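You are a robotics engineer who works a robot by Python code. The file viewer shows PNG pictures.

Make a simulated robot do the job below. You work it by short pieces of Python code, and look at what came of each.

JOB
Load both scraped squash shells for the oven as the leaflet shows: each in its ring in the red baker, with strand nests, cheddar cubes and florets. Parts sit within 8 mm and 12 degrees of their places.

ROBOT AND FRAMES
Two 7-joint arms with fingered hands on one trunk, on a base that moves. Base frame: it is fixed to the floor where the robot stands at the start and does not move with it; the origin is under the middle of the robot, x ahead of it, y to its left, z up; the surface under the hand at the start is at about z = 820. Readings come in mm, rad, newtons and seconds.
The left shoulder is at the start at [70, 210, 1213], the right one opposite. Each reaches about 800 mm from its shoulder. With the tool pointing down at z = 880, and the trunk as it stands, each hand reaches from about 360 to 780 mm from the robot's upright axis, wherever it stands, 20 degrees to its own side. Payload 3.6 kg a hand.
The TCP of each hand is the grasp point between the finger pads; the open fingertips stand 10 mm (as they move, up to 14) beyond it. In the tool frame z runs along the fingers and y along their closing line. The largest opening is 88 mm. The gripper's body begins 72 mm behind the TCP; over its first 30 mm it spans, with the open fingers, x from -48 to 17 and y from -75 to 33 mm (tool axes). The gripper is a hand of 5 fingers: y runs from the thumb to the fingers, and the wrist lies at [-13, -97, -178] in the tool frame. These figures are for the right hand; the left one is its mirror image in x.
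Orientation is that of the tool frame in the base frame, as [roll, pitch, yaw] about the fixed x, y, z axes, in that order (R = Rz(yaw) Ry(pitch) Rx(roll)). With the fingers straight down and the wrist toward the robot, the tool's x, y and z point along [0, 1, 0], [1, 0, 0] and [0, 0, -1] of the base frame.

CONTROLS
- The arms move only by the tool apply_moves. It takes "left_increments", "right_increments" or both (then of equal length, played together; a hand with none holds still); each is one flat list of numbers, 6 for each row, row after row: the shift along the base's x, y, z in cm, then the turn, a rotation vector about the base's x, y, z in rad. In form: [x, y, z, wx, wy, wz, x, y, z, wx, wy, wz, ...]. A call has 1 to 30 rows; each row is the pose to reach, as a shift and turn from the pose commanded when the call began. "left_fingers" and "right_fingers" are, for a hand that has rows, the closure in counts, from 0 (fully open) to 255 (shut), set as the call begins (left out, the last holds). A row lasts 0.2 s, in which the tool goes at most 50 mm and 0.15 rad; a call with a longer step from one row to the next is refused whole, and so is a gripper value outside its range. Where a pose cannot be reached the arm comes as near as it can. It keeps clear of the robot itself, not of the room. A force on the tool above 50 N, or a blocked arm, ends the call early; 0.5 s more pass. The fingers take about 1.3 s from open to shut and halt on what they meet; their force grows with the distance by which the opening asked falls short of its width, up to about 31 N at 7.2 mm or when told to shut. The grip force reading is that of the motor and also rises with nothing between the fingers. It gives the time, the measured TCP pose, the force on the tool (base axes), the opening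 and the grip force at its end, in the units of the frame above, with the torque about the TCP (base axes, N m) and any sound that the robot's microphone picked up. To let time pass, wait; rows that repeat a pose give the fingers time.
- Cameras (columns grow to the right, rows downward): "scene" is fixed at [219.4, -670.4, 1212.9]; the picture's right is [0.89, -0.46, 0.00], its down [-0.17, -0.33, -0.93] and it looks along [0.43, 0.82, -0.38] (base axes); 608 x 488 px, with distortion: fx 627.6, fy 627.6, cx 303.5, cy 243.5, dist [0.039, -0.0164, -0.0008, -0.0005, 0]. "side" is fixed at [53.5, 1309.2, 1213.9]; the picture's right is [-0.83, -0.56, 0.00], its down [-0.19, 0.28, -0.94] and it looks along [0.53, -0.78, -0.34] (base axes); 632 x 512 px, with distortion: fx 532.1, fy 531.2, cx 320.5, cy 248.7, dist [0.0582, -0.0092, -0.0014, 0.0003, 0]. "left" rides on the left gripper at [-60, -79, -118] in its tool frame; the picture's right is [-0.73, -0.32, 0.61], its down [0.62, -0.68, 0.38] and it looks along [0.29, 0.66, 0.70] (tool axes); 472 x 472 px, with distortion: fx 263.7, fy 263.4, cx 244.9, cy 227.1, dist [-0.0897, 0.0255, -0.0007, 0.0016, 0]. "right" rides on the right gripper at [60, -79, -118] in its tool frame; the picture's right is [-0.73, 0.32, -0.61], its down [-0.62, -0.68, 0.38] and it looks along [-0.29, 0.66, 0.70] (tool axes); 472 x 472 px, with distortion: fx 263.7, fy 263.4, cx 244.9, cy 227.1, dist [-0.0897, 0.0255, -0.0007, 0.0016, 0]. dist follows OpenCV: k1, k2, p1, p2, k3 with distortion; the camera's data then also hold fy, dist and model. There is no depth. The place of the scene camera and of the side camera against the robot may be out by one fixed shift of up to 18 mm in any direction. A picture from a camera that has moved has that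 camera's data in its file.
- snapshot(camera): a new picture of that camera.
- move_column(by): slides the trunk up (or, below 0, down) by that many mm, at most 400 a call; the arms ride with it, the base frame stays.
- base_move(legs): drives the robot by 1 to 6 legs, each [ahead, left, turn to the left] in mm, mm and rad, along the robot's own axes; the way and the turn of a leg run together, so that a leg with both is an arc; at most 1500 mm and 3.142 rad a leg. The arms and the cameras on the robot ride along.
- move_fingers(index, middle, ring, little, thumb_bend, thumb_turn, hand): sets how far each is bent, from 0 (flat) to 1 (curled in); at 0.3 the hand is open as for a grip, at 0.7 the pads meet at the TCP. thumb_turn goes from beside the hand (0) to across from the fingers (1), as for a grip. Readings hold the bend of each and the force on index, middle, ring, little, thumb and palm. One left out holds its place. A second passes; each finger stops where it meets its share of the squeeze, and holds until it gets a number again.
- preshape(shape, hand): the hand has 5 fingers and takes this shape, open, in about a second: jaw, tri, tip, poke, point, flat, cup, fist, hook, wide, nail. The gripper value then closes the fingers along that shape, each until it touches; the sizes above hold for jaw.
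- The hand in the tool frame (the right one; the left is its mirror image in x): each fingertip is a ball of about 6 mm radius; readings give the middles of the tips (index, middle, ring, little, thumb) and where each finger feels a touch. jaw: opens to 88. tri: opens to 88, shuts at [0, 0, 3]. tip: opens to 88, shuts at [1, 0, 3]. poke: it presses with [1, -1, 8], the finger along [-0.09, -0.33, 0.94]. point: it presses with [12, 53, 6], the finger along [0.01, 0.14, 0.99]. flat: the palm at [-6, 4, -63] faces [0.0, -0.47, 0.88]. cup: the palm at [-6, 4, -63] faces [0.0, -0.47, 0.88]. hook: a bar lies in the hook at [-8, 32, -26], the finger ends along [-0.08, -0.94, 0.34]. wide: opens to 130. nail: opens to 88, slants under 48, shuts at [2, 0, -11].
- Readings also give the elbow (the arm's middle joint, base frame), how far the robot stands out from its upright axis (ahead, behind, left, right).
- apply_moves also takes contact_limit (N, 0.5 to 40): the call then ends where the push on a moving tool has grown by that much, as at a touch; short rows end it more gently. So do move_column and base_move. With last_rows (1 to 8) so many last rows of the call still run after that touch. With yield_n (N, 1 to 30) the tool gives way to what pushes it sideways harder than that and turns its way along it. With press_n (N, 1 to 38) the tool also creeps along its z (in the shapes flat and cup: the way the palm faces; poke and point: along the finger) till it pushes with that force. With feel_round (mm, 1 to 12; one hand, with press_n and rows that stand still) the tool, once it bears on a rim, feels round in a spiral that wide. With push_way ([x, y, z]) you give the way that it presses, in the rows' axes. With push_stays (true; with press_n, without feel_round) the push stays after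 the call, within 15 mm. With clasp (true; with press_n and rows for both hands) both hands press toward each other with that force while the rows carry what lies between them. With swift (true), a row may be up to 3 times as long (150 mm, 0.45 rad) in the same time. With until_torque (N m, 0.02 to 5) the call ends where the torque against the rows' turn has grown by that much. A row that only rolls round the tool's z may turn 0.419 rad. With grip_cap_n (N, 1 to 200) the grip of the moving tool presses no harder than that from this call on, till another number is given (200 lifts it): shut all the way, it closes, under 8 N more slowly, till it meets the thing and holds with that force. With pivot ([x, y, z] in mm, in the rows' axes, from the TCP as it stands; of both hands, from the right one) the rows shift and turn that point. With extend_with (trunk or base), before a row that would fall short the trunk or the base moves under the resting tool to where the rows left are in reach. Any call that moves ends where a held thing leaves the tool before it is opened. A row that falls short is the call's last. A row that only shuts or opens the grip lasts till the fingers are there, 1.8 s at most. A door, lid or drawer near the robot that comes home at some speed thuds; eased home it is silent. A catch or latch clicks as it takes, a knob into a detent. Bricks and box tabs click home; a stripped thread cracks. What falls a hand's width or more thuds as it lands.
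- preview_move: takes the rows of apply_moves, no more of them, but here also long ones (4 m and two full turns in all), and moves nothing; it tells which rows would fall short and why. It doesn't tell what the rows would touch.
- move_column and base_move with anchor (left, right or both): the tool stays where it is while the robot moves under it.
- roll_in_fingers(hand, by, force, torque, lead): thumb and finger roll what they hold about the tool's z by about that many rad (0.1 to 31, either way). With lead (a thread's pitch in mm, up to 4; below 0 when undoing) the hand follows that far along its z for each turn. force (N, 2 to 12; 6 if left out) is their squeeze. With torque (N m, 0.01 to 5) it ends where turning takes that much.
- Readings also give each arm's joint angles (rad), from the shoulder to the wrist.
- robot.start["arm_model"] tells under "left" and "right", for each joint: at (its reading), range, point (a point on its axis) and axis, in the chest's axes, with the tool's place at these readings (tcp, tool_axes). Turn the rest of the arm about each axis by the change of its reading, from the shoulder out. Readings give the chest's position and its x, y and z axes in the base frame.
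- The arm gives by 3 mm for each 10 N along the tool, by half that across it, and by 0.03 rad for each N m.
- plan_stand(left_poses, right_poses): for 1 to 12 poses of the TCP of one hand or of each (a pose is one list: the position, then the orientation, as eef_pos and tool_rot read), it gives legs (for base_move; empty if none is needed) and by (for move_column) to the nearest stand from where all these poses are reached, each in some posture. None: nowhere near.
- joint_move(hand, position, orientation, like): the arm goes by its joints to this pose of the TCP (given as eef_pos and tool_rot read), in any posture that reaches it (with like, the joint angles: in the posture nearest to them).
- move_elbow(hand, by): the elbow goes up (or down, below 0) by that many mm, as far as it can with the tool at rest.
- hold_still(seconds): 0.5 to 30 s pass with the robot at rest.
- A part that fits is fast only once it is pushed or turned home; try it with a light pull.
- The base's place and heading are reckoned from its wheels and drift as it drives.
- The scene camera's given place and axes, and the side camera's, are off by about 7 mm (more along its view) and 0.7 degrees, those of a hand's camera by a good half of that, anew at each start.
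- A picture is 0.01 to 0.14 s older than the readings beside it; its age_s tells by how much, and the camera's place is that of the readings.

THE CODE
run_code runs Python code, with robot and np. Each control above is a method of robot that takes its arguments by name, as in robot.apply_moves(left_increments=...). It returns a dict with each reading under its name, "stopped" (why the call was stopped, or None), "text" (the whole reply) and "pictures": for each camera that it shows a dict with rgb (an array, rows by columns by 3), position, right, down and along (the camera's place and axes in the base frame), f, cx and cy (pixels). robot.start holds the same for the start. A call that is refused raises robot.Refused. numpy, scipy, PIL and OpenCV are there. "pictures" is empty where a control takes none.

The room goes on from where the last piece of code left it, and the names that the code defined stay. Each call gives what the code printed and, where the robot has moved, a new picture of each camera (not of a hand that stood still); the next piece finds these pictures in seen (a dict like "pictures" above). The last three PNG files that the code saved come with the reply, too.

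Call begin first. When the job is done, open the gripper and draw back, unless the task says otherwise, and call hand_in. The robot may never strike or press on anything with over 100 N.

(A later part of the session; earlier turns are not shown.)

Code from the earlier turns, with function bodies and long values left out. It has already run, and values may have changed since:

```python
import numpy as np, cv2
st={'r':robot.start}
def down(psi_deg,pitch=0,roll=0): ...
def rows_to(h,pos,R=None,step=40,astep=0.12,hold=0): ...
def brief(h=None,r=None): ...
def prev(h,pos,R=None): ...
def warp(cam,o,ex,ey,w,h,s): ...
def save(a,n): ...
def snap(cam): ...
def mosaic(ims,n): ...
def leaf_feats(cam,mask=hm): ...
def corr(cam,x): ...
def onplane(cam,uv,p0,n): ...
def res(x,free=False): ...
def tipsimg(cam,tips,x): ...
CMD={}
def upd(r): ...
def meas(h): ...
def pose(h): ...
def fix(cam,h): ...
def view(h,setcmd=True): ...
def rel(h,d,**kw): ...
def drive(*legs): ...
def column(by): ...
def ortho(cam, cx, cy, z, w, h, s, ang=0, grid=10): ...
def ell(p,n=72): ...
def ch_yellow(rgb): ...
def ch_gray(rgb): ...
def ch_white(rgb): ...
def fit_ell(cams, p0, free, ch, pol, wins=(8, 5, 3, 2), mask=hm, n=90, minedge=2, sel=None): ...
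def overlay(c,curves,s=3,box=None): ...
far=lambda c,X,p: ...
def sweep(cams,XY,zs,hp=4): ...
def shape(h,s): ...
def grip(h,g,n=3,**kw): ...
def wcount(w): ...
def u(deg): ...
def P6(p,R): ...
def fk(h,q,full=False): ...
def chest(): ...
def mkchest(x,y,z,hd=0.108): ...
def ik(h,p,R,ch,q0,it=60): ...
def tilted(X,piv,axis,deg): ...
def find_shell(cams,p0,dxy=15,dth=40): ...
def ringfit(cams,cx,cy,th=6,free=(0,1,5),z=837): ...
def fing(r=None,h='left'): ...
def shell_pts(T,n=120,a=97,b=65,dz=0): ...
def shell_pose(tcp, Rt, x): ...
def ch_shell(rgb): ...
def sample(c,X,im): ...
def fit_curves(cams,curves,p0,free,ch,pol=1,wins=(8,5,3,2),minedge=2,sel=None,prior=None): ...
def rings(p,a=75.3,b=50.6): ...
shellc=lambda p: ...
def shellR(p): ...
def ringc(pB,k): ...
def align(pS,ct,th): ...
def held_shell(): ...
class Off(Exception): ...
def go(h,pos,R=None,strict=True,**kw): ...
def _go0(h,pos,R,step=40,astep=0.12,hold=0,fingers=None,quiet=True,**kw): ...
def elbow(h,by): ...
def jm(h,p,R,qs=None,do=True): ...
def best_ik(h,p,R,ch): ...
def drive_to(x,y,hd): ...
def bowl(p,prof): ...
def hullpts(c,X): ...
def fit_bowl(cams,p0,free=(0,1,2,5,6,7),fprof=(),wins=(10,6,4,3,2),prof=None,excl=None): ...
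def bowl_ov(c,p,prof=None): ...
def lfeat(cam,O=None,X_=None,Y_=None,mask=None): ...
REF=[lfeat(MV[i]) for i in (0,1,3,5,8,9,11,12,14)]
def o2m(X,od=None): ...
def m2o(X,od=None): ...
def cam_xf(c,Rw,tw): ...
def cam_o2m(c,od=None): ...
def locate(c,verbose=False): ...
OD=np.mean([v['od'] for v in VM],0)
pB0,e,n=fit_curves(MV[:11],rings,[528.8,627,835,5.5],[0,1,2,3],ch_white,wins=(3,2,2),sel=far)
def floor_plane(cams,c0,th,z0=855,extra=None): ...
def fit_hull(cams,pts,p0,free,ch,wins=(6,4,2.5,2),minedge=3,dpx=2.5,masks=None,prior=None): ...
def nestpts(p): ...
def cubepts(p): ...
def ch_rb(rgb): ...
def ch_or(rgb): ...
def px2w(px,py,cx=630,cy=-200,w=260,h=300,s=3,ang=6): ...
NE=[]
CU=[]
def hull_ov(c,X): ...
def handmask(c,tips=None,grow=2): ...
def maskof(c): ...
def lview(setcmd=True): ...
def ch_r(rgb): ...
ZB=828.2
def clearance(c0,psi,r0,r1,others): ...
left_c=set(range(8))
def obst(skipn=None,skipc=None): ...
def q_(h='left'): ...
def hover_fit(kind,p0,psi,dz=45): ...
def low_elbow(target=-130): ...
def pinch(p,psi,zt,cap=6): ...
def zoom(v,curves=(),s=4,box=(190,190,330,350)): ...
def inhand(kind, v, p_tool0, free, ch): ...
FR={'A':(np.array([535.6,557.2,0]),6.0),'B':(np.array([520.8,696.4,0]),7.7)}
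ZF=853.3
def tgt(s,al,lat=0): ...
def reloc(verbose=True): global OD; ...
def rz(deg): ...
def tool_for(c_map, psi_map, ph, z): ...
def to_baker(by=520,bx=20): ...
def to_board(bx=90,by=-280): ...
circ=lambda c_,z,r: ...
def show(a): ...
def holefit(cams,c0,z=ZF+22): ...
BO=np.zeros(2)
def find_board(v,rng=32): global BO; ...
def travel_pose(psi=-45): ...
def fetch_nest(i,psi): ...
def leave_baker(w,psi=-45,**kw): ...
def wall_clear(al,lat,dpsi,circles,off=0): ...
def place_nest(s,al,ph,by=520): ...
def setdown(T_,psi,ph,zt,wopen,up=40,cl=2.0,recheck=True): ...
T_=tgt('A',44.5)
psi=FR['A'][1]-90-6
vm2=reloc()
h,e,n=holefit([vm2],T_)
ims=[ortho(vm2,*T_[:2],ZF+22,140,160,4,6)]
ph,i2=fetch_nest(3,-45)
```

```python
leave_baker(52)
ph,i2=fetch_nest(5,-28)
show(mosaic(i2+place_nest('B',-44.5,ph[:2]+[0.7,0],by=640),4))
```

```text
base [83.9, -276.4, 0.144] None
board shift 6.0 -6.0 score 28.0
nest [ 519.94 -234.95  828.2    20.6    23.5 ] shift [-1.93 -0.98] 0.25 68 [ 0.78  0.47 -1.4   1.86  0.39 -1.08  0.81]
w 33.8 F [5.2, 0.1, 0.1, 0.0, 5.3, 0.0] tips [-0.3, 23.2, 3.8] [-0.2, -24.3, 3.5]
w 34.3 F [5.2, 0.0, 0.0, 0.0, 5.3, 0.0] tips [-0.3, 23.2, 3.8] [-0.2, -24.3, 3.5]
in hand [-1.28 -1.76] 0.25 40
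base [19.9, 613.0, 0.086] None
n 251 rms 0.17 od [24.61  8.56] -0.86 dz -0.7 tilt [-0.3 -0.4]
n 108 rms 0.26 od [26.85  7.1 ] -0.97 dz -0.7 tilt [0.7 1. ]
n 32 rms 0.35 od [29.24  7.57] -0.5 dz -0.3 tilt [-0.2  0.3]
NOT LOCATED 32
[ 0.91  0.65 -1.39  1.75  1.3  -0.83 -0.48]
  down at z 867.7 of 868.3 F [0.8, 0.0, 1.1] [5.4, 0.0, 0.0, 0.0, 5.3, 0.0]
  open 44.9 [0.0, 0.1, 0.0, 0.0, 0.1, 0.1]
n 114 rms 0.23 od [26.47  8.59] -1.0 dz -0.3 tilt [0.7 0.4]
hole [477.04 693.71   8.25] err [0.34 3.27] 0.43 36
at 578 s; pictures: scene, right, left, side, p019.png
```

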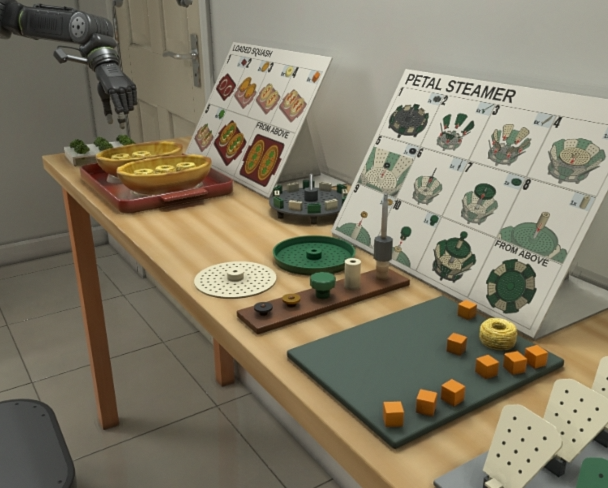

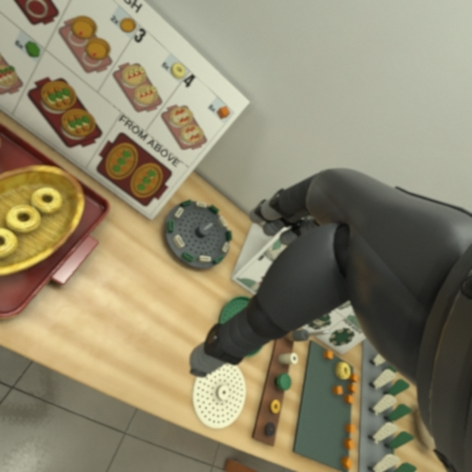

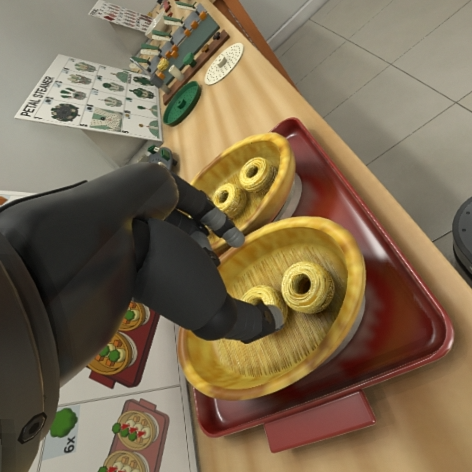

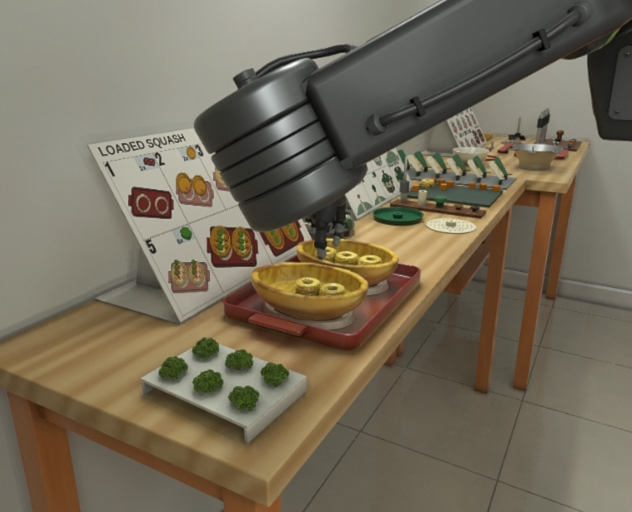

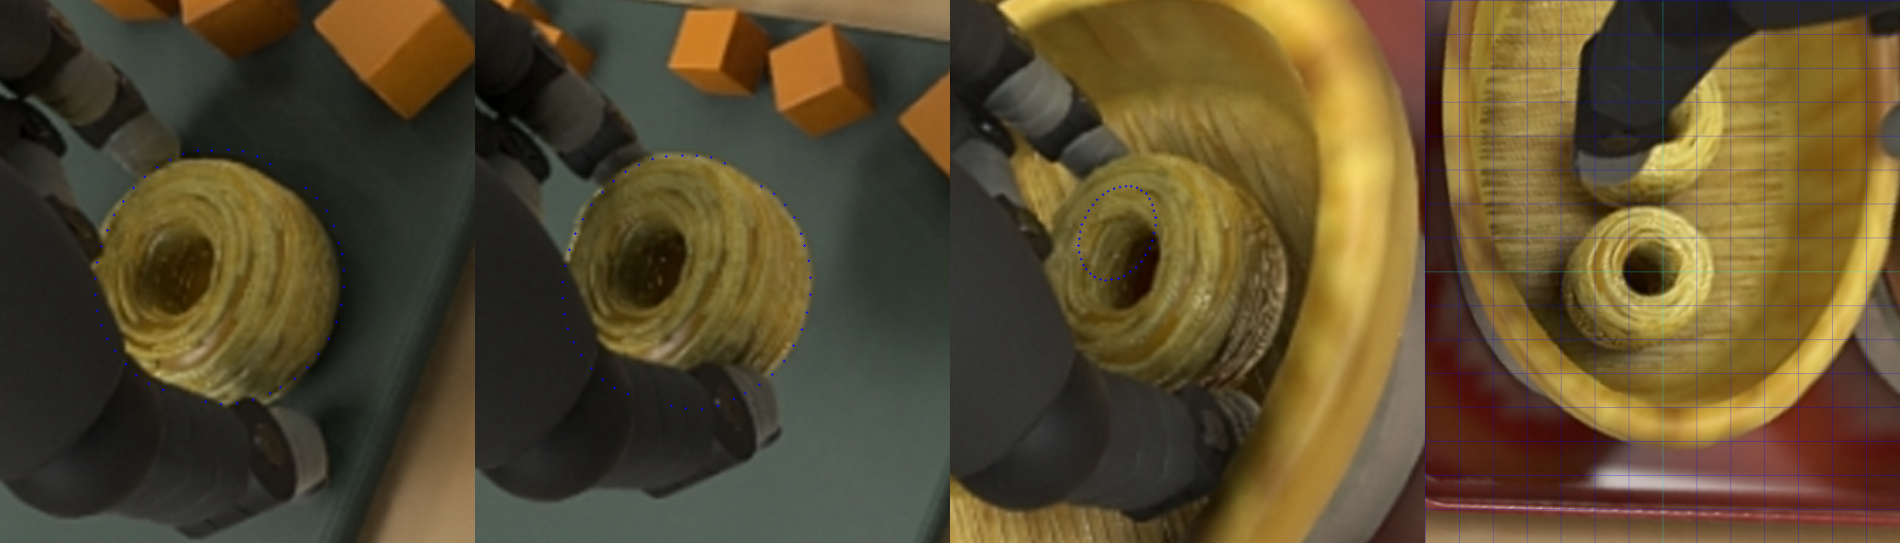

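```python
def reloc(verbose=True):
    global OD
    v=lview(False); vm=locate(v,verbose)
    if vm['n']>=60 and vm['rms']<0.5: OD=vm['od']; CMD['left']=(v['tcp'].copy(),v['Rt'].copy())
    else: print('  (few features, keeping the last fix)')
    return vm
REF.append(lfeat(vm2))
vm=reloc(); REF.append(lfeat(vm))
T_=tgt('B',-44.5); psi=FR['B'][1]-90; cur=np.array([477.0,693.7,0])
go('left',*tool_for(cur,psi,[-1.5,-.5],ZF+15+35),step=15,hold=1); vm=reloc()
r=go('left',*tool_for(cur,psi,[-1.5,-.5],ZF+17),step=4,contact_limit=2,hold=1,quiet=False)
if not r['stopped']:
    r=grip('left',255,n=7,grip_cap_n=6); print(r['left_gripper_width'],r['left_finger forces'])
    rel('left',(0,0,4),step=2); rel('left',(0,-3.8,0),step=2,hold=1); rel('left',(0,0,-5),step=1.5,contact_limit=2,hold=1)
    grip('left',wcount(43),n=5); rel('left',(0,0,40),step=5)
    rel('left',(0,10,40),step=20); vm2=reloc()
    h,e,n=holefit([vm2],T_); print('hole',h,'err',h[:2]-T_[:2],e,n)
    show(ortho(vm2,*T_[:2],ZF+22,140,160,4,7.7))
```

```text
n 116 rms 0.22 od [26.12  8.96] -1.1 dz -0.2 tilt [0.3 0.3]
n 24 rms 0.3 od [27.1   7.78] -1.2 dz -0.3 tilt [-0.   0.3]
  (few features, keeping the last fix)
left pos [451.2, 683.4, 867.9] rot [-3.135, 0.005, 0.153] F [-0.2, -1.5, -0.8] w 44.9 gf 0.0 ff [0.1, 0.0, 0.1, 0.0, 0.0, 0.1] q [ 0.87  0.6  -1.4   1.63  1.36 -0.81 -0.65]
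34.6 [5.8, 0.0, 0.1, 0.0, 5.8, 0.0]
n 175 rms 0.22 od [26.47  7.55] -1.13 dz 0.5 tilt [-0.2 -0.5]
hole [476.05 689.59   8.25] err [-0.65 -0.84] 0.38 36
at 591 s; pictures: scene, left, side, p020.png
```

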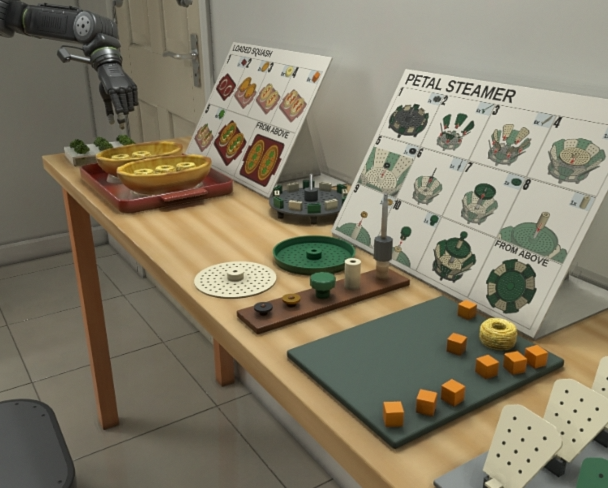

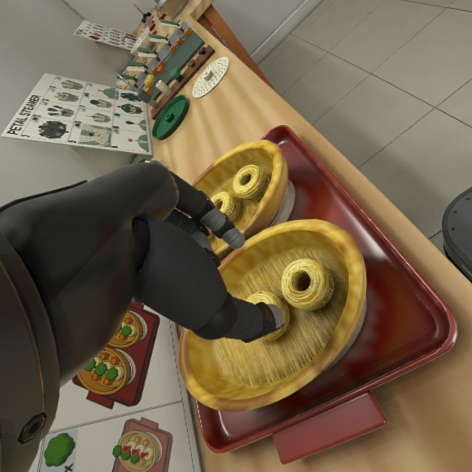

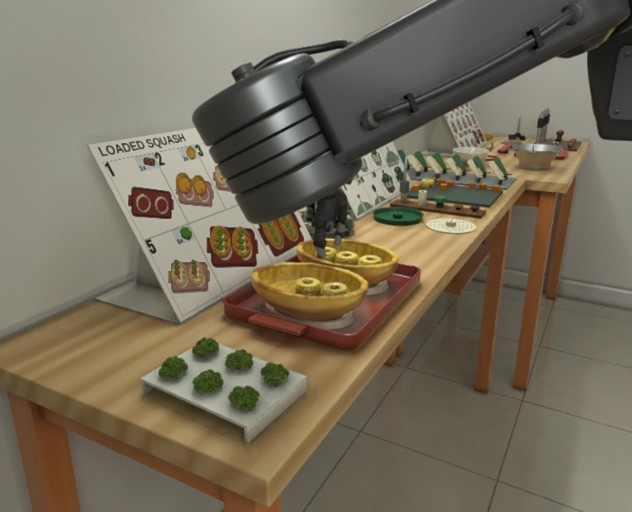

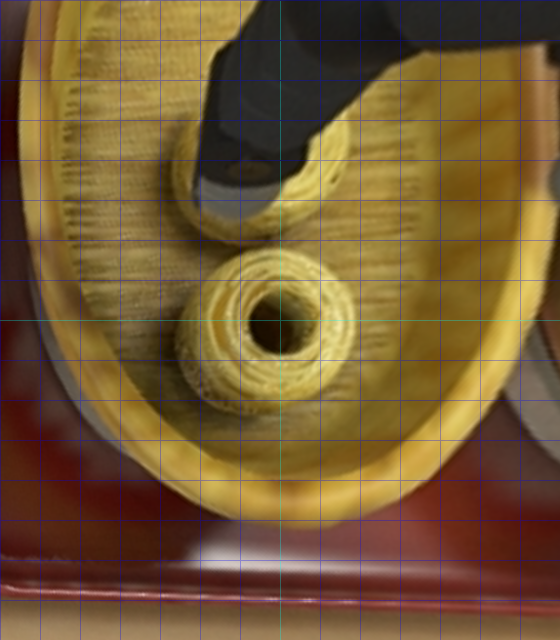

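```python
leave_baker(52,bx=140,by=-270)
ph,i2=fetch_nest(0,-45); show(mosaic(i2,2))
```

```text
base [142.5, -290.8, 0.162] None
board shift -2.0 6.0 score 38.1
nest [ 703.44 -216.21  828.2    20.6    23.5 ] shift [ 0.99 -2.04] 0.26 68 [ 0.96  0.34 -1.33  1.26  1.05 -0.77 -0.06]
w 34.1 F [5.6, 0.0, 0.0, 0.0, 5.7, 0.1] tips [0.2, 21.0, 2.8] [-0.5, -26.0, 3.2]
w 34.1 F [5.7, 0.0, 0.0, 0.0, 5.7, 0.0] tips [0.2, 21.0, 2.8] [-0.5, -26.0, 3.2]
in hand [-3.08 -2.08] 0.26 30
at 613 s; pictures: scene, right, left, side, p021.png
```

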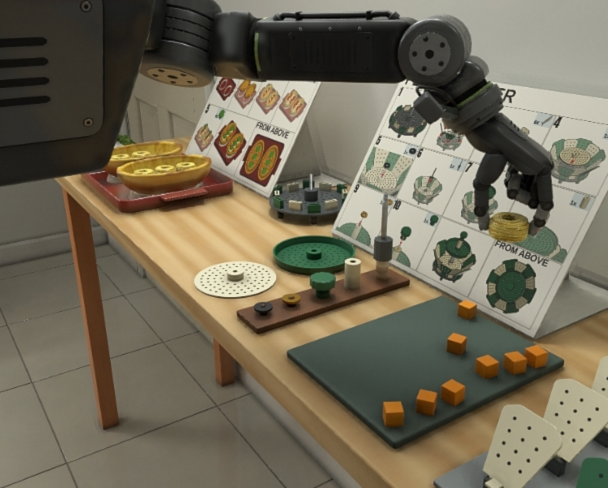

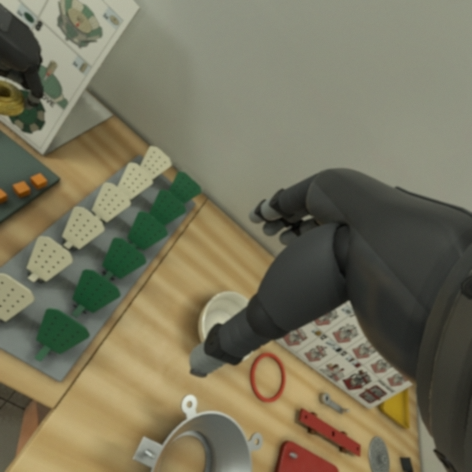

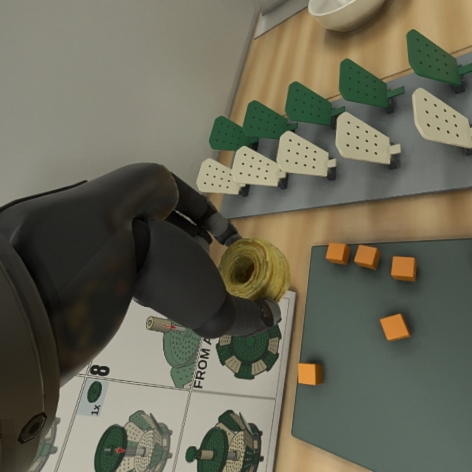

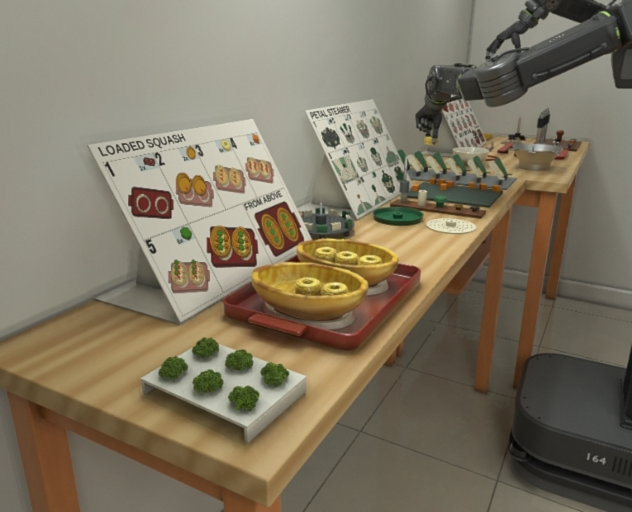

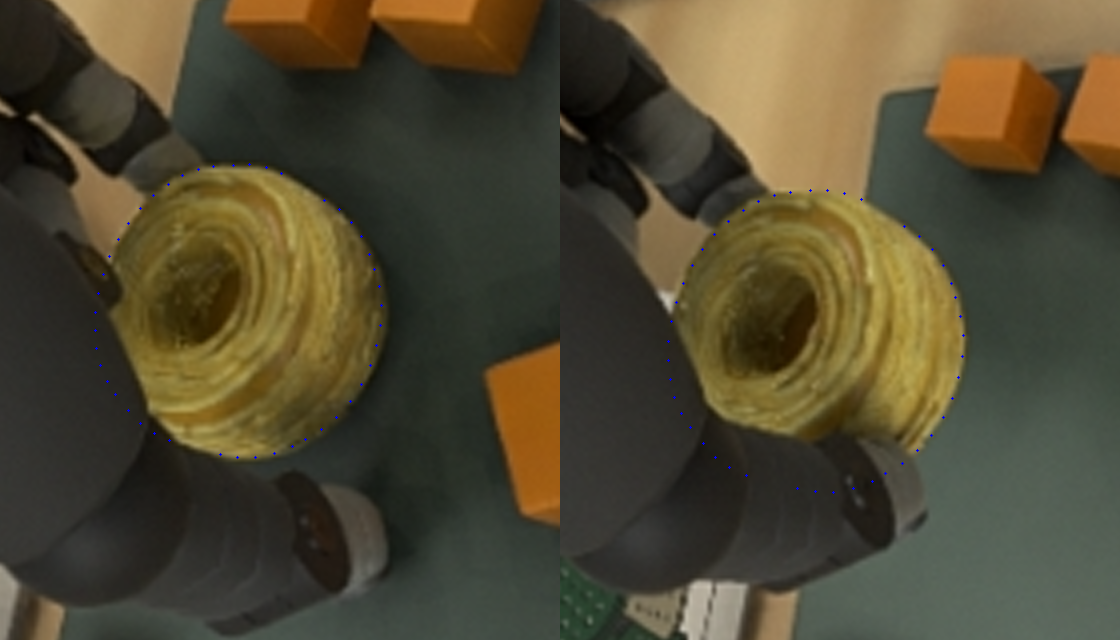

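```python
def place_nest(s,al,ph,by=520,dpsi=0,lat=0):
    travel_pose(-55); to_baker(by,bx=30); vm=reloc()
    T_=tgt(s,al,lat); psi=FR[s][1]-90+dpsi
    go('left',*tool_for(T_,psi,ph,ZF+15+75),step=25); low_elbow(); vm=reloc()
    go('left',*tool_for(T_,psi,ph,ZF+15+37),step=15,hold=1); vm=reloc(); print(q_())
    v0,v1=setdown(T_,psi,ph,ZF+15,43)
    rel('left',(0,10,40),step=20); vm2=reloc()
    h,e,n=holefit([vm2],T_); print('hole',h,'err',h[:2]-T_[:2],e,n)
    return [zoom(cam_o2m(v1),[circ(T_,ZF+22,8)]),ortho(vm2,*T_[:2],ZF+22,140,160,4,FR[s][1])]
show(mosaic(place_nest('B',44.5,ph[:2]+[0.7,0],by=680,dpsi=-7,lat=0.3),2))
```

```text
base [-0.4, 664.1, 0.13] None
n 295 rms 0.15 od [28.88 -3.77] -1.03 dz -0.4 tilt [0.2 0.8]
n 152 rms 0.26 od [28.42 -4.88] -1.25 dz -0.1 tilt [-0.7 -0.4]
n 76 rms 0.31 od [27.91 -5.27] -1.3 dz 0.4 tilt [-0.9 -0.6]
[ 1.02  0.22 -1.26  1.03  1.59 -1.07 -1.09]
  stop: stopped in row 8 (left hand): the force on the tool changed by as much as was asked; the c
  down at z 867.4 of 868.3 F [0.5, 0.2, 1.6] [5.8, 0.0, 0.0, 0.0, 5.7, 0.1]
  open 43.6 [0.1, 0.0, 0.0, 0.1, 0.0, 0.0]
n 170 rms 0.26 od [27.08 -3.89] -1.27 dz -0.5 tilt [0.5 0.5]
hole [566.07 702.69   8.27] err [1.21 0.03] 0.26 36
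at 633 s; pictures: scene, right, left, side, p022.png
```

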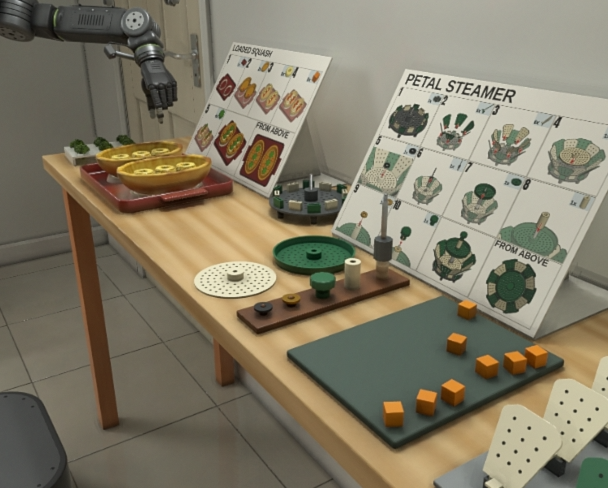

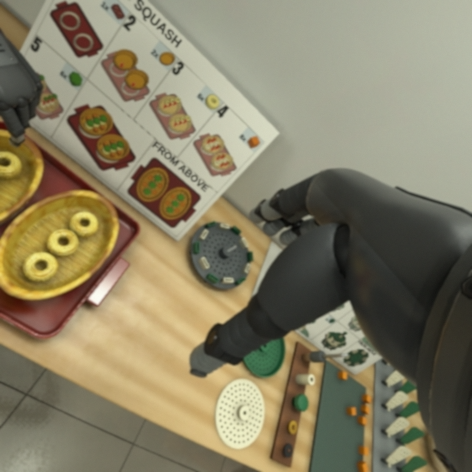

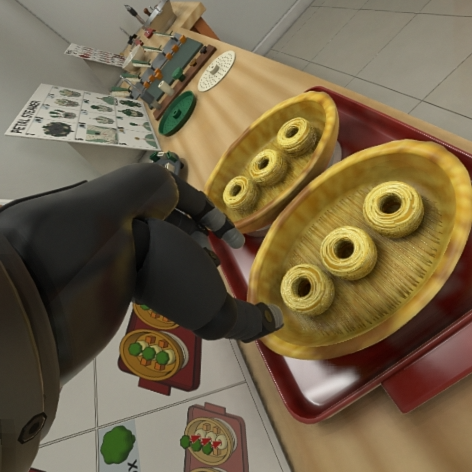

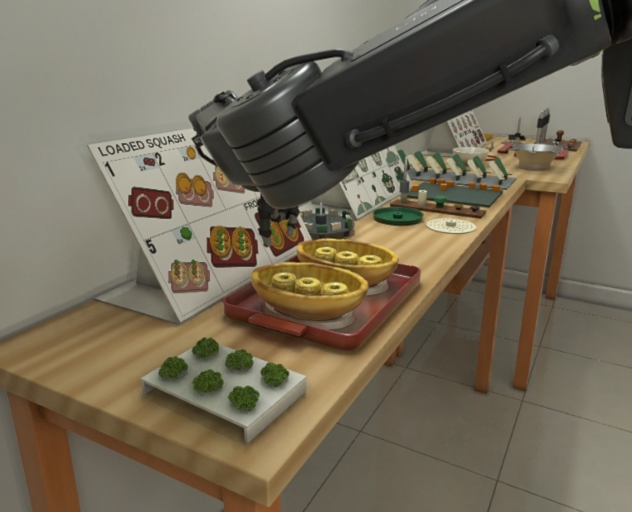

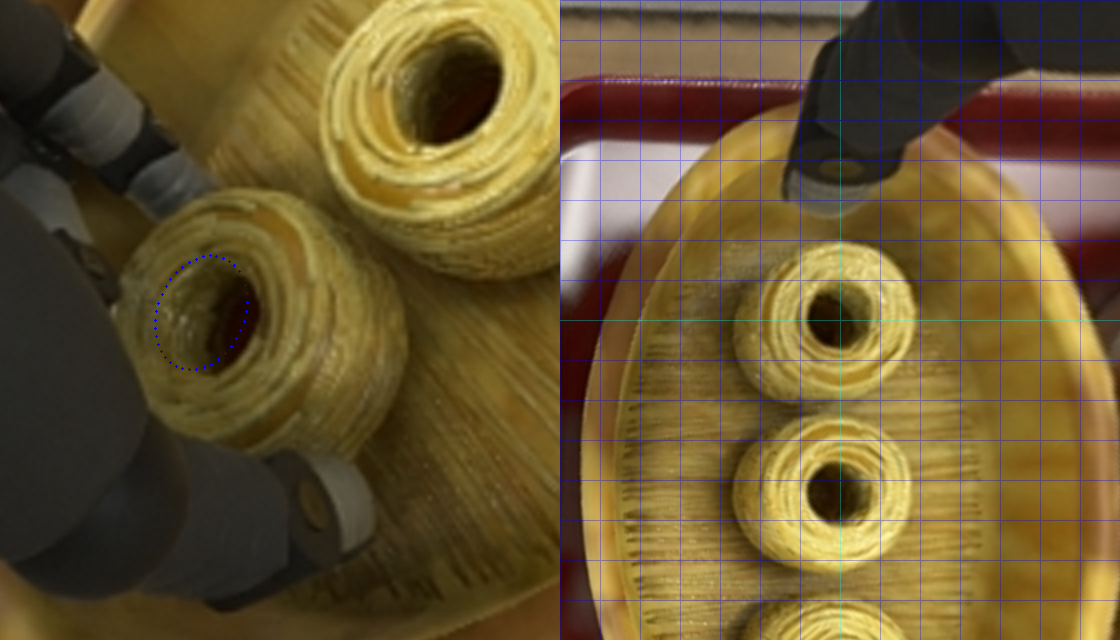

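```python
p,R=pose('left'); go('left',(p[0],p[1],990),R); travel_pose(-35); grip('left',wcount(26),n=2); to_baker(490,bx=10); reloc()
def survey(poses_):
    out=[]
    for p,o in poses_:
        go('left',m2o(p),down(o[0]-np.degrees(OD[2]),*o[1:]),hold=1); out.append(reloc(False))
    return out
SP=[((540,740,990),(-15,0)),((570,700,980),(10,0)),((560,600,980),(15,0)),((500,600,990),(-10,0)),((500,660,1000),(25,0))]
SV=survey(SP); print(q_(),st['r']['left_elbow'])
NP={}
for s in 'AB':
    for al in (-44.5,0,44.5):
        T_=tgt(s,al); h,e,n=fit_curves(SV,lambda p:[ell([p[0],p[1],p[3],p[2],p[2],0],36)],[T_[0],T_[1],8.,ZF+22],(0,1,2,3),ch_gray,pol=-1,wins=(4,3,2),minedge=4)
        d=h[:2]-FR[s][0][:2]; NP[s,al]=h; print(s,al,'along/lat',round(d@u(FR[s][1])[:2],1),round(d@u(FR[s][1]+90)[:2],1),'r,z',h[2:],e,n)
show(mosaic([ortho(v,*pB0[:2],876,300,220,3,pB0[3],10) for v in SV[:4]],2))
```

```text
base [-13.7, 477.6, 0.128] None
n 371 rms 0.17 od [27.38 -2.86] -1.07 dz -0.8 tilt [ 1.6 -0.3]
[ 1.55  0.64 -1.91  2.01  0.74 -1.41  1.89] [273.6, 889.6, 1270.7]
A -44.5 along/lat -45.3 -2.2 r,z [  8.15 874.77] 0.25 83
A 0 along/lat -0.2 -0.4 r,z [  7.87 874.25] 0.25 133
A 44.5 along/lat 44.4 -2.4 r,z [  8.24 874.62] 0.28 144
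B -44.5 along/lat -46.2 -1.8 r,z [  7.89 874.27] 0.25 180
B 0 along/lat 0.2 -0.3 r,z [  7.86 874.41] 0.25 180
B 44.5 along/lat 45.3 -0.2 r,z [  8.21 874.78] 0.31 108
at 647 s; pictures: scene, right, left, side, p023.png
```

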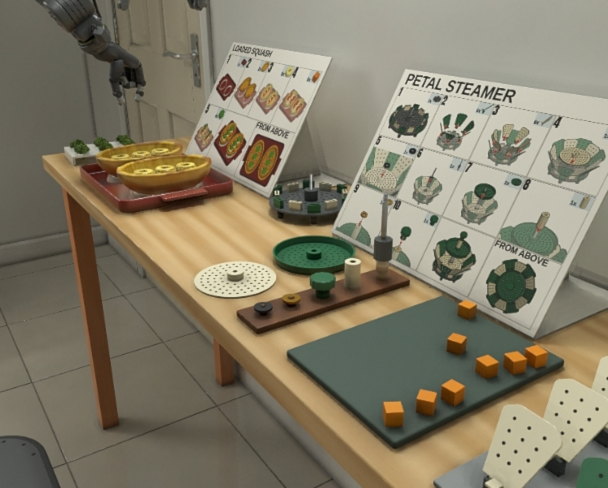

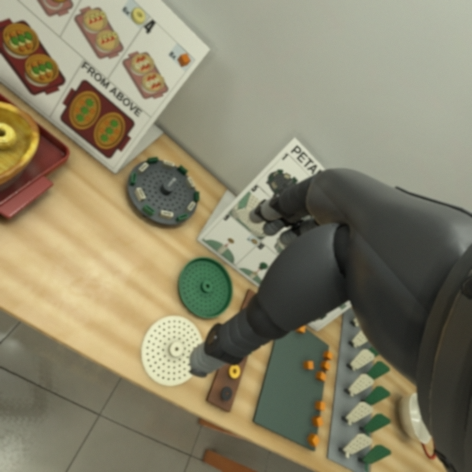

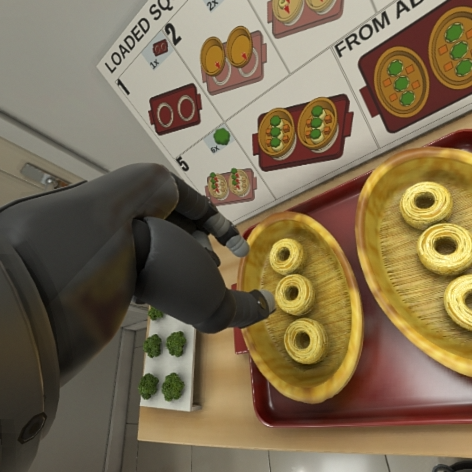

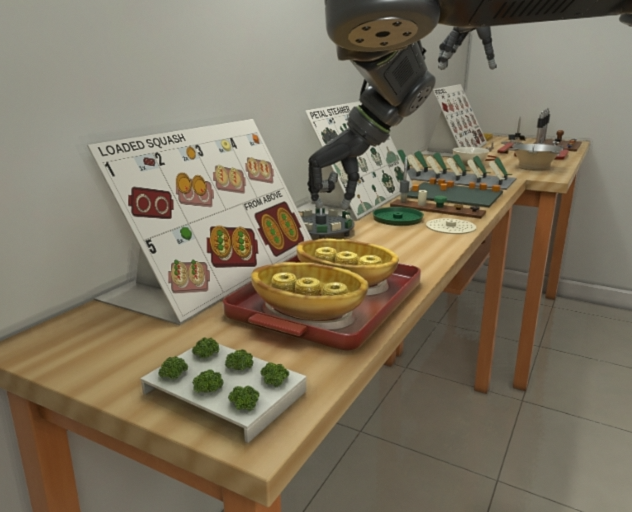

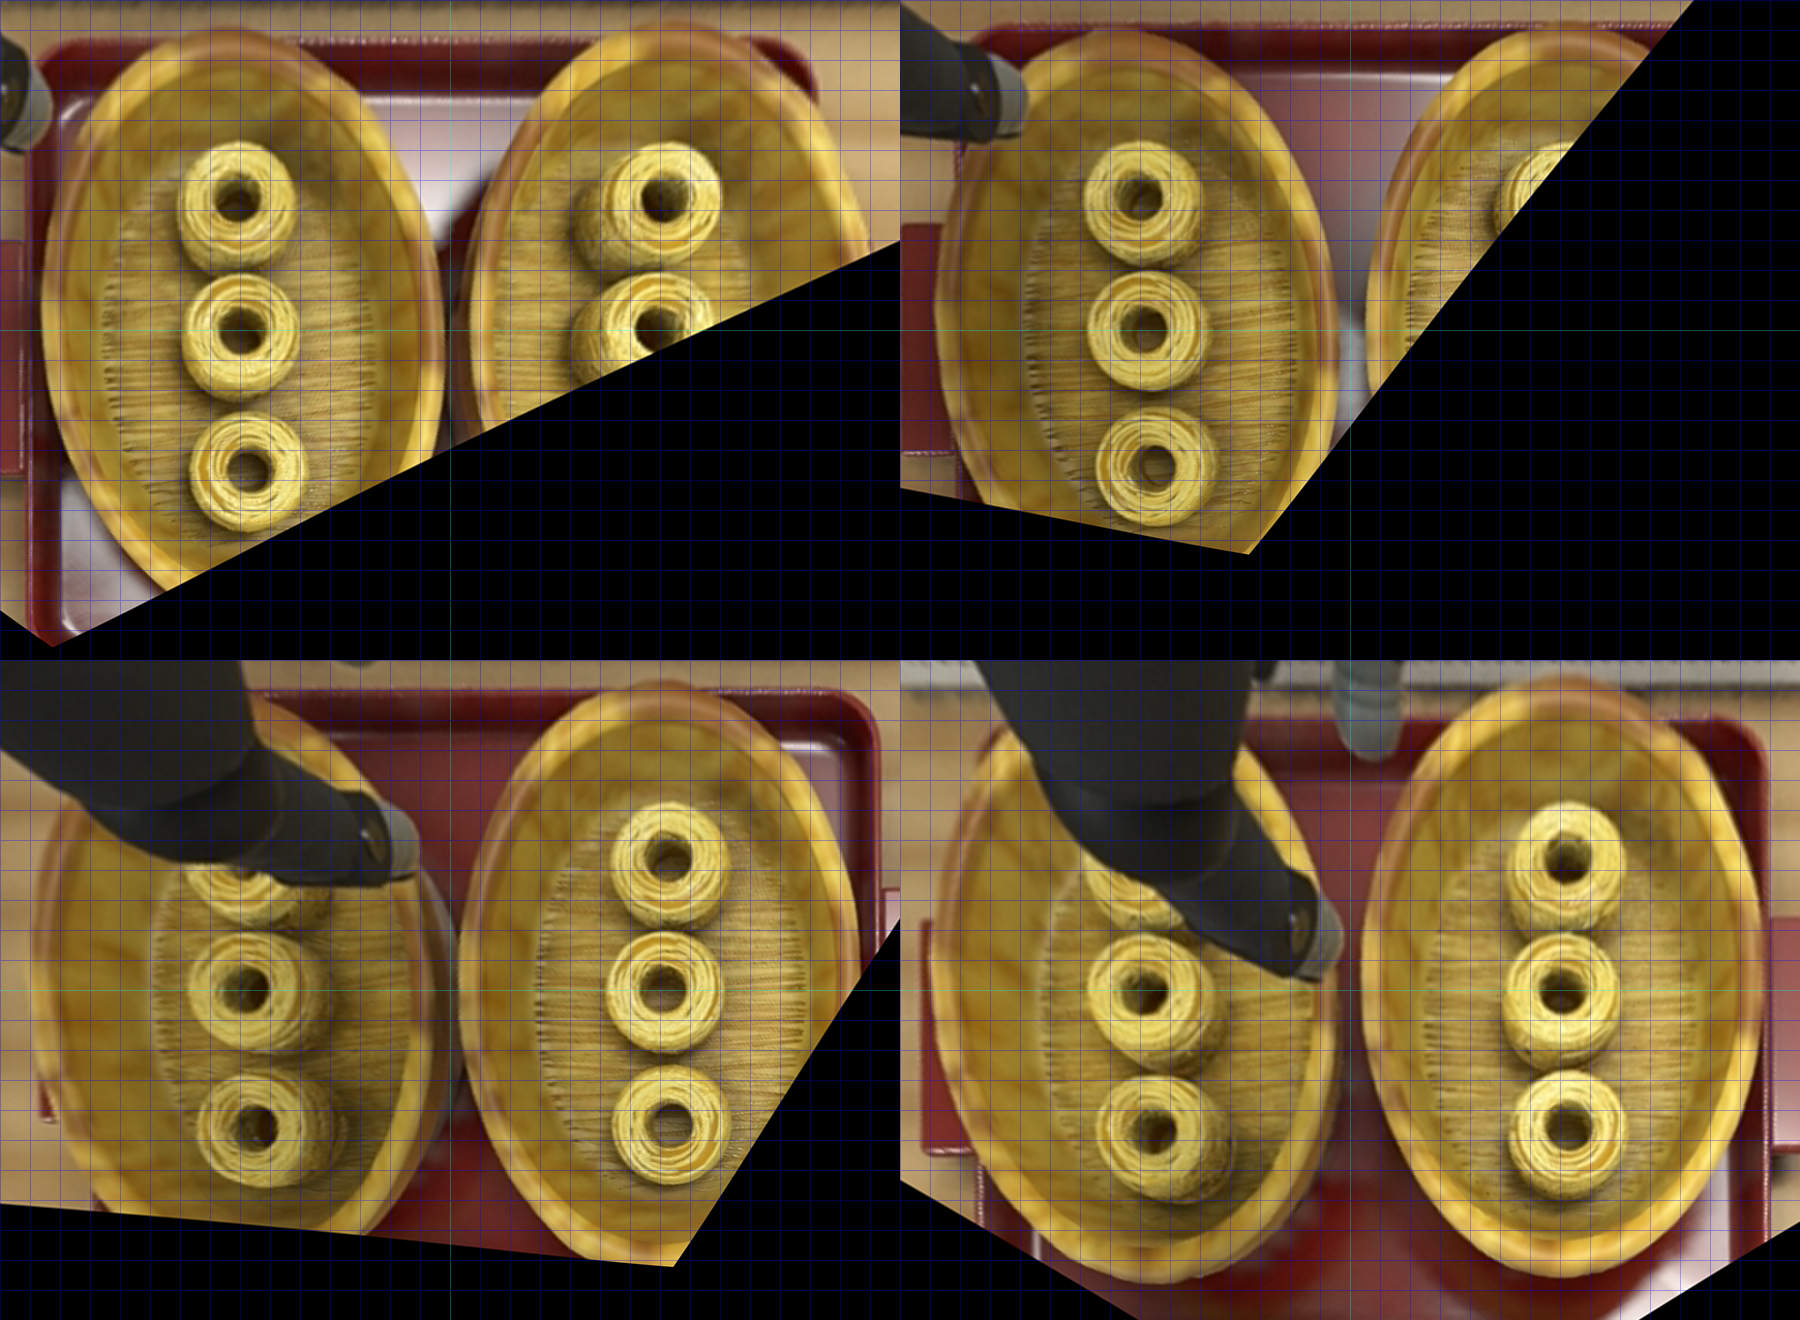

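```python
C21=[(16.5,6.5,10),(25,7,18.5),(28.5,7,28),(-16.5,6.5,11),(-25,7.5,22.5),(-27,7.5,28)]
for al,lat in ((22.2,31.8),(-22.2,31.8),(22.2,30.3)): print(al,lat,np.array(wall_clear(al,lat,0,C21,0)))
for i in range(8): print(i,CU[i][[0,1,4]],[(int(CU[i][4]+k),int(clearance(CU[i],CU[i][4]+k,15,24,obst(skipc=i)))) for k in (-90,0,90) if -105<CU[i][4]+k<45])
def fetch_cube(i,k=0,bx=100,by=-300):
    leave_baker(27,psi=-25,bx=bx,by=by)
    p0=CU[i].copy(); p0[:2]+=BO; psi=p0[4]+k
    go('left',(*p0[:2],965),down(np.clip(psi,-60,5)),step=30); low_elbow()
    v=lview()
    if find_board(v)<10: raise Off('board not found')
    p0=CU[i].copy(); p0[:2]+=BO
    go('left',(*p0[:2],925),down(psi),step=25); v=lview()
    p,e,n=fit_hull([v],cubepts,[*p0[:2],ZB,16.4,p0[4]],(0,1,4),ch_or,wins=(7,5,3,2)); print(' first',p,e,n)
    psi=p[4]+k; p2=p.copy(); p2[:2]+=1.2*u(psi)[:2]+0.8*u(psi+90)[:2]
    go('left',(*p2[:2],ZB+13.3+38),down(psi),step=20,hold=1); v=lview()
    p,e,n=fit_hull([v],cubepts,p,(0,1,4),ch_or,wins=(5,3,2)); print(' cube',p,e,n,q_())
    if e>0.7 or n<20 or np.linalg.norm(p[:2]-p0[:2])>7: show(zoom(v,[hull_ov(v,cubepts(p))])); raise Off('doubtful fit')
    psi=p[4]+k; p2=p.copy(); p2[:2]+=1.2*u(psi)[:2]+0.8*u(psi+90)[:2]
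    v0,v1,v2=pinch(p2,psi,ZB+13.3,cap=4)
    w=st['r']['left_gripper_width']
    ph,e,n,c=inhand('cube',v2,[-1.2,-.8,-13.3,16.4,0,0,0],(0,1,4),ch_or); print(' in hand',ph,e,n)
    ims=[zoom(v,[hull_ov(v,cubepts(p))],box=(220,220,340,340),s=5),zoom(v0,[hull_ov(v0,cubepts(p))],box=(190,210,310,330),s=5),zoom(c,[hull_ov(c,cubepts(ph))],box=(190,210,310,330),s=5)]
    if not 9<w<17: show(mosaic(ims,3)); raise Off('width')
    left_c.discard(i); go('left',(*p[:2],965),step=25)
    return ph,ims
ph,ims=fetch_cube(6); show(mosaic(ims,3))
```

```text
22.2 31.8 [ 7.2  5.   5.3 14.9 16.2 17.1]
-22.2 31.8 [14.7 16.  17.5  7.5  5.4  5.5]
22.2 30.3 [ 8.6  6.3  6.5 16.4 17.7 18.6]
0 [ 716.36 -149.2    13.25] [(-76, 60), (13, 48)]
1 [ 712.07 -267.83    0.55] [(-89, 13), (0, -12)]
2 [ 682.76 -266.1    -7.32] [(-97, 13), (-7, -12)]
3 [ 650.35 -258.69    0.32] [(-89, 8), (0, -7)]
4 [ 651.45 -207.52   29.54] [(-60, 14), (29, 25)]
5 [ 587.79 -278.85   14.75] [(-75, 14), (14, -6)]
6 [ 554.08 -279.44  -48.26] [(-48, 7), (41, 3)]
7 [ 514.5  -280.12  -22.41] [(-22, 1)]
base [92.5, -350.2, 0.124] None
elbow [348.5, 55.8, 1170.7] [ 1.1   0.64 -1.49  1.9   0.91 -0.89  0.39] None
board shift 2.0 6.0 score 28.3
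 first [ 550.91 -274.03  828.2    16.4   -46.81] 0.24 39
 cube [ 550.47 -274.83  828.2    16.4   -47.14] 0.23 38 [ 0.96  0.59 -1.53  1.72  0.8  -0.74  0.35]
w 14.8 F [3.9, 0.0, 0.1, 0.0, 3.9, 0.1] tips [0.0, 12.7, 2.7] [0.1, -13.0, 2.5]
w 14.8 F [3.9, 0.0, 0.0, 0.0, 3.9, 0.0] tips [0.4, 11.4, 3.2] [0.1, -13.0, 2.5]
 in hand [  0.     0.97 -13.3   16.4   -0.37   0.     0.  ] 0.25 22
at 669 s; pictures: scene, right, left, side, p024.png
```

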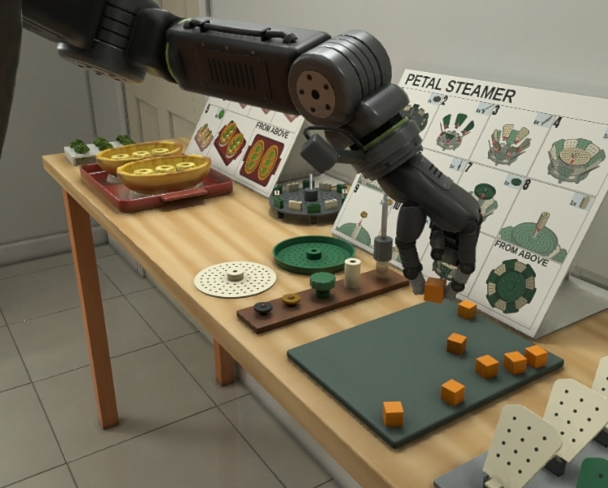

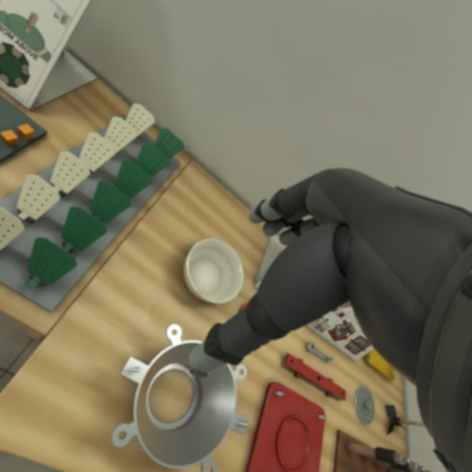

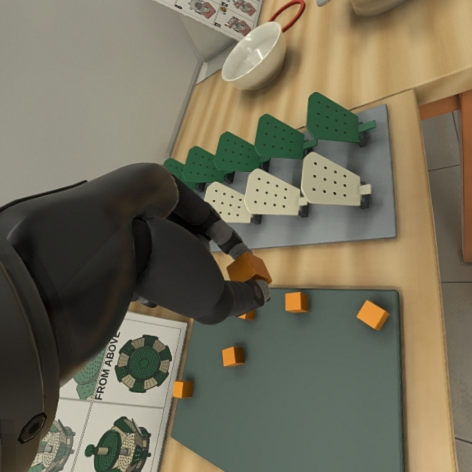

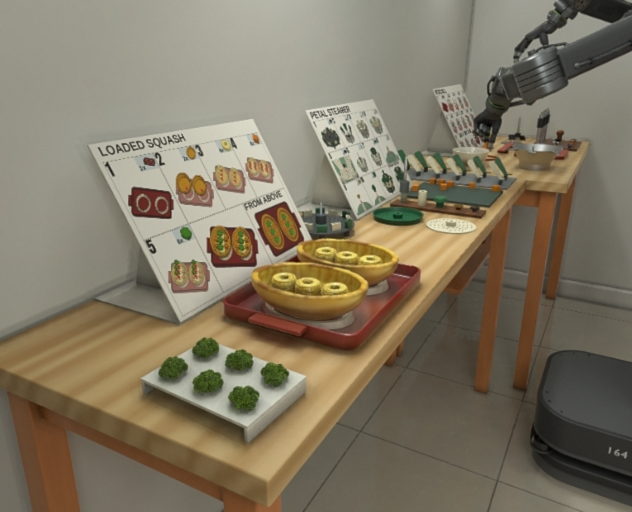

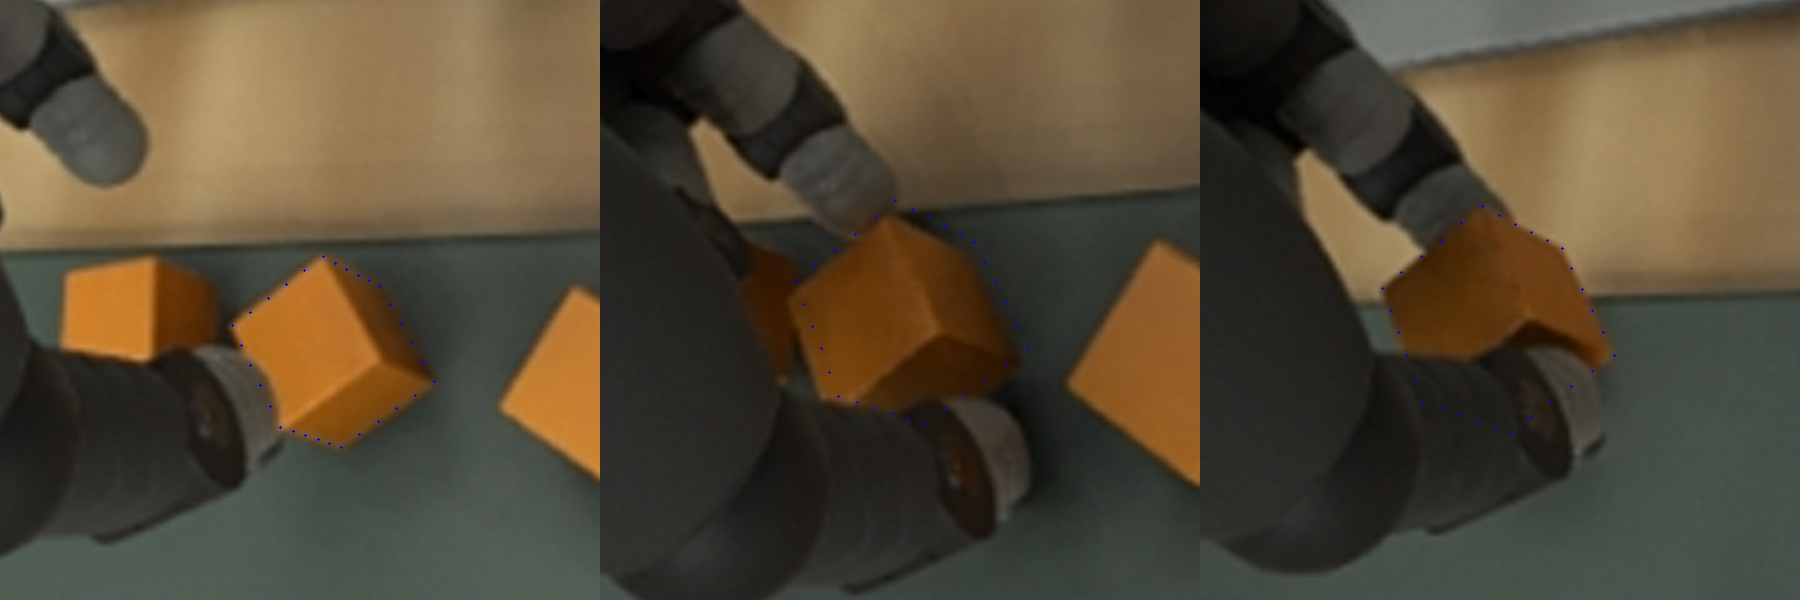

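```python
def ch_cube(rgb):
    f=rgb.astype(float)+8; return 200*np.clip((f[...,0]-f[...,1])/(f[...,0]+f[...,1]),0.15,.28)
CP={}
def place_cube(s,al,lat,ph):
    travel_pose(-20); to_baker(500 if s=='B' else 380,bx=0 if s=='B' else 15); vm=reloc()
    T_=tgt(s,al,lat); psi=FR[s][1]-ph[4]
    go('left',*tool_for(T_,psi,ph,ZF+13.3+75),step=25); vm=reloc()
    go('left',*tool_for(T_,psi,ph,ZF+13.3+36),step=15,hold=1); vm=reloc(); print(q_(),st['r']['left_elbow'])
    v=lview(False); ph2,e,n,c=inhand('cube',v,ph,(0,1,4),ch_cube); print(' in hand now',ph2[[0,1,4]],e,n)
    if n>12 and e<0.6 and (np.abs(ph2[:2]-ph[:2]).max()>2.5 or abs(ph2[4]-ph[4])>6): show(zoom(c,[hull_ov(c,cubepts(ph2))])); raise Off('cube moved in hand')
    v0,v1=setdown(T_,psi,ph,ZF+13.3,21.5)
    rel('left',(0,12,40),step=20); vm2=reloc()
    p,e,n=fit_hull([vm2],cubepts,[*T_[:2],ZF,16.3,FR[s][1]],(0,1,4),ch_cube,wins=(6,4,2)); CP[s,np.sign(al),np.sign(lat)]=p
    print('cube',p,'err',p[:2]-T_[:2],round(p[4]-FR[s][1],1),e,n)
    return [zoom(cam_o2m(v0),box=(170,190,310,350)),zoom(cam_o2m(v1),box=(170,190,310,350)),ortho(vm2,*T_[:2],ZF+16,140,160,4,FR[s][1])]
show(mosaic(place_cube('B',-22.2,30.3,ph),3))
```

```text
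base [-29.7, 481.8, 0.139] None
n 732 rms 0.16 od [35.53  5.36] -1.35 dz -0.2 tilt [0.2 0.6]
n 616 rms 0.19 od [35.94  6.35] -1.45 dz -1.0 tilt [ 0.5 -1.8]
n 433 rms 0.2 od [35.89  4.7 ] -1.25 dz 0.1 tilt [-0.1  1.2]
[ 0.85  0.8  -1.35  1.84  0.39 -1.13  1.25] [164.1, 922.1, 1145.8]
 in hand now [ 0.08  1.18 -0.1 ] 0.31 21
  at +6: part off by [-1.03  0.16] z 4.8 n 379
  down at z 866.9 of 866.6 F [0.0, -0.6, 1.9] [3.9, 0.0, 0.0, 0.1, 3.6, 0.0]
  open 22.0 [0.0, 0.0, 0.1, 0.0, 0.1, 0.0]
n 609 rms 0.19 od [36.07  6.55] -1.38 dz -0.7 tilt [-0.8 -1.7]
cube [494.41 723.77 853.3   16.3    8.25] err [-0.33  0.31] 0.5 0.52 37
at 687 s; pictures: scene, right, left, side, p025.png
```

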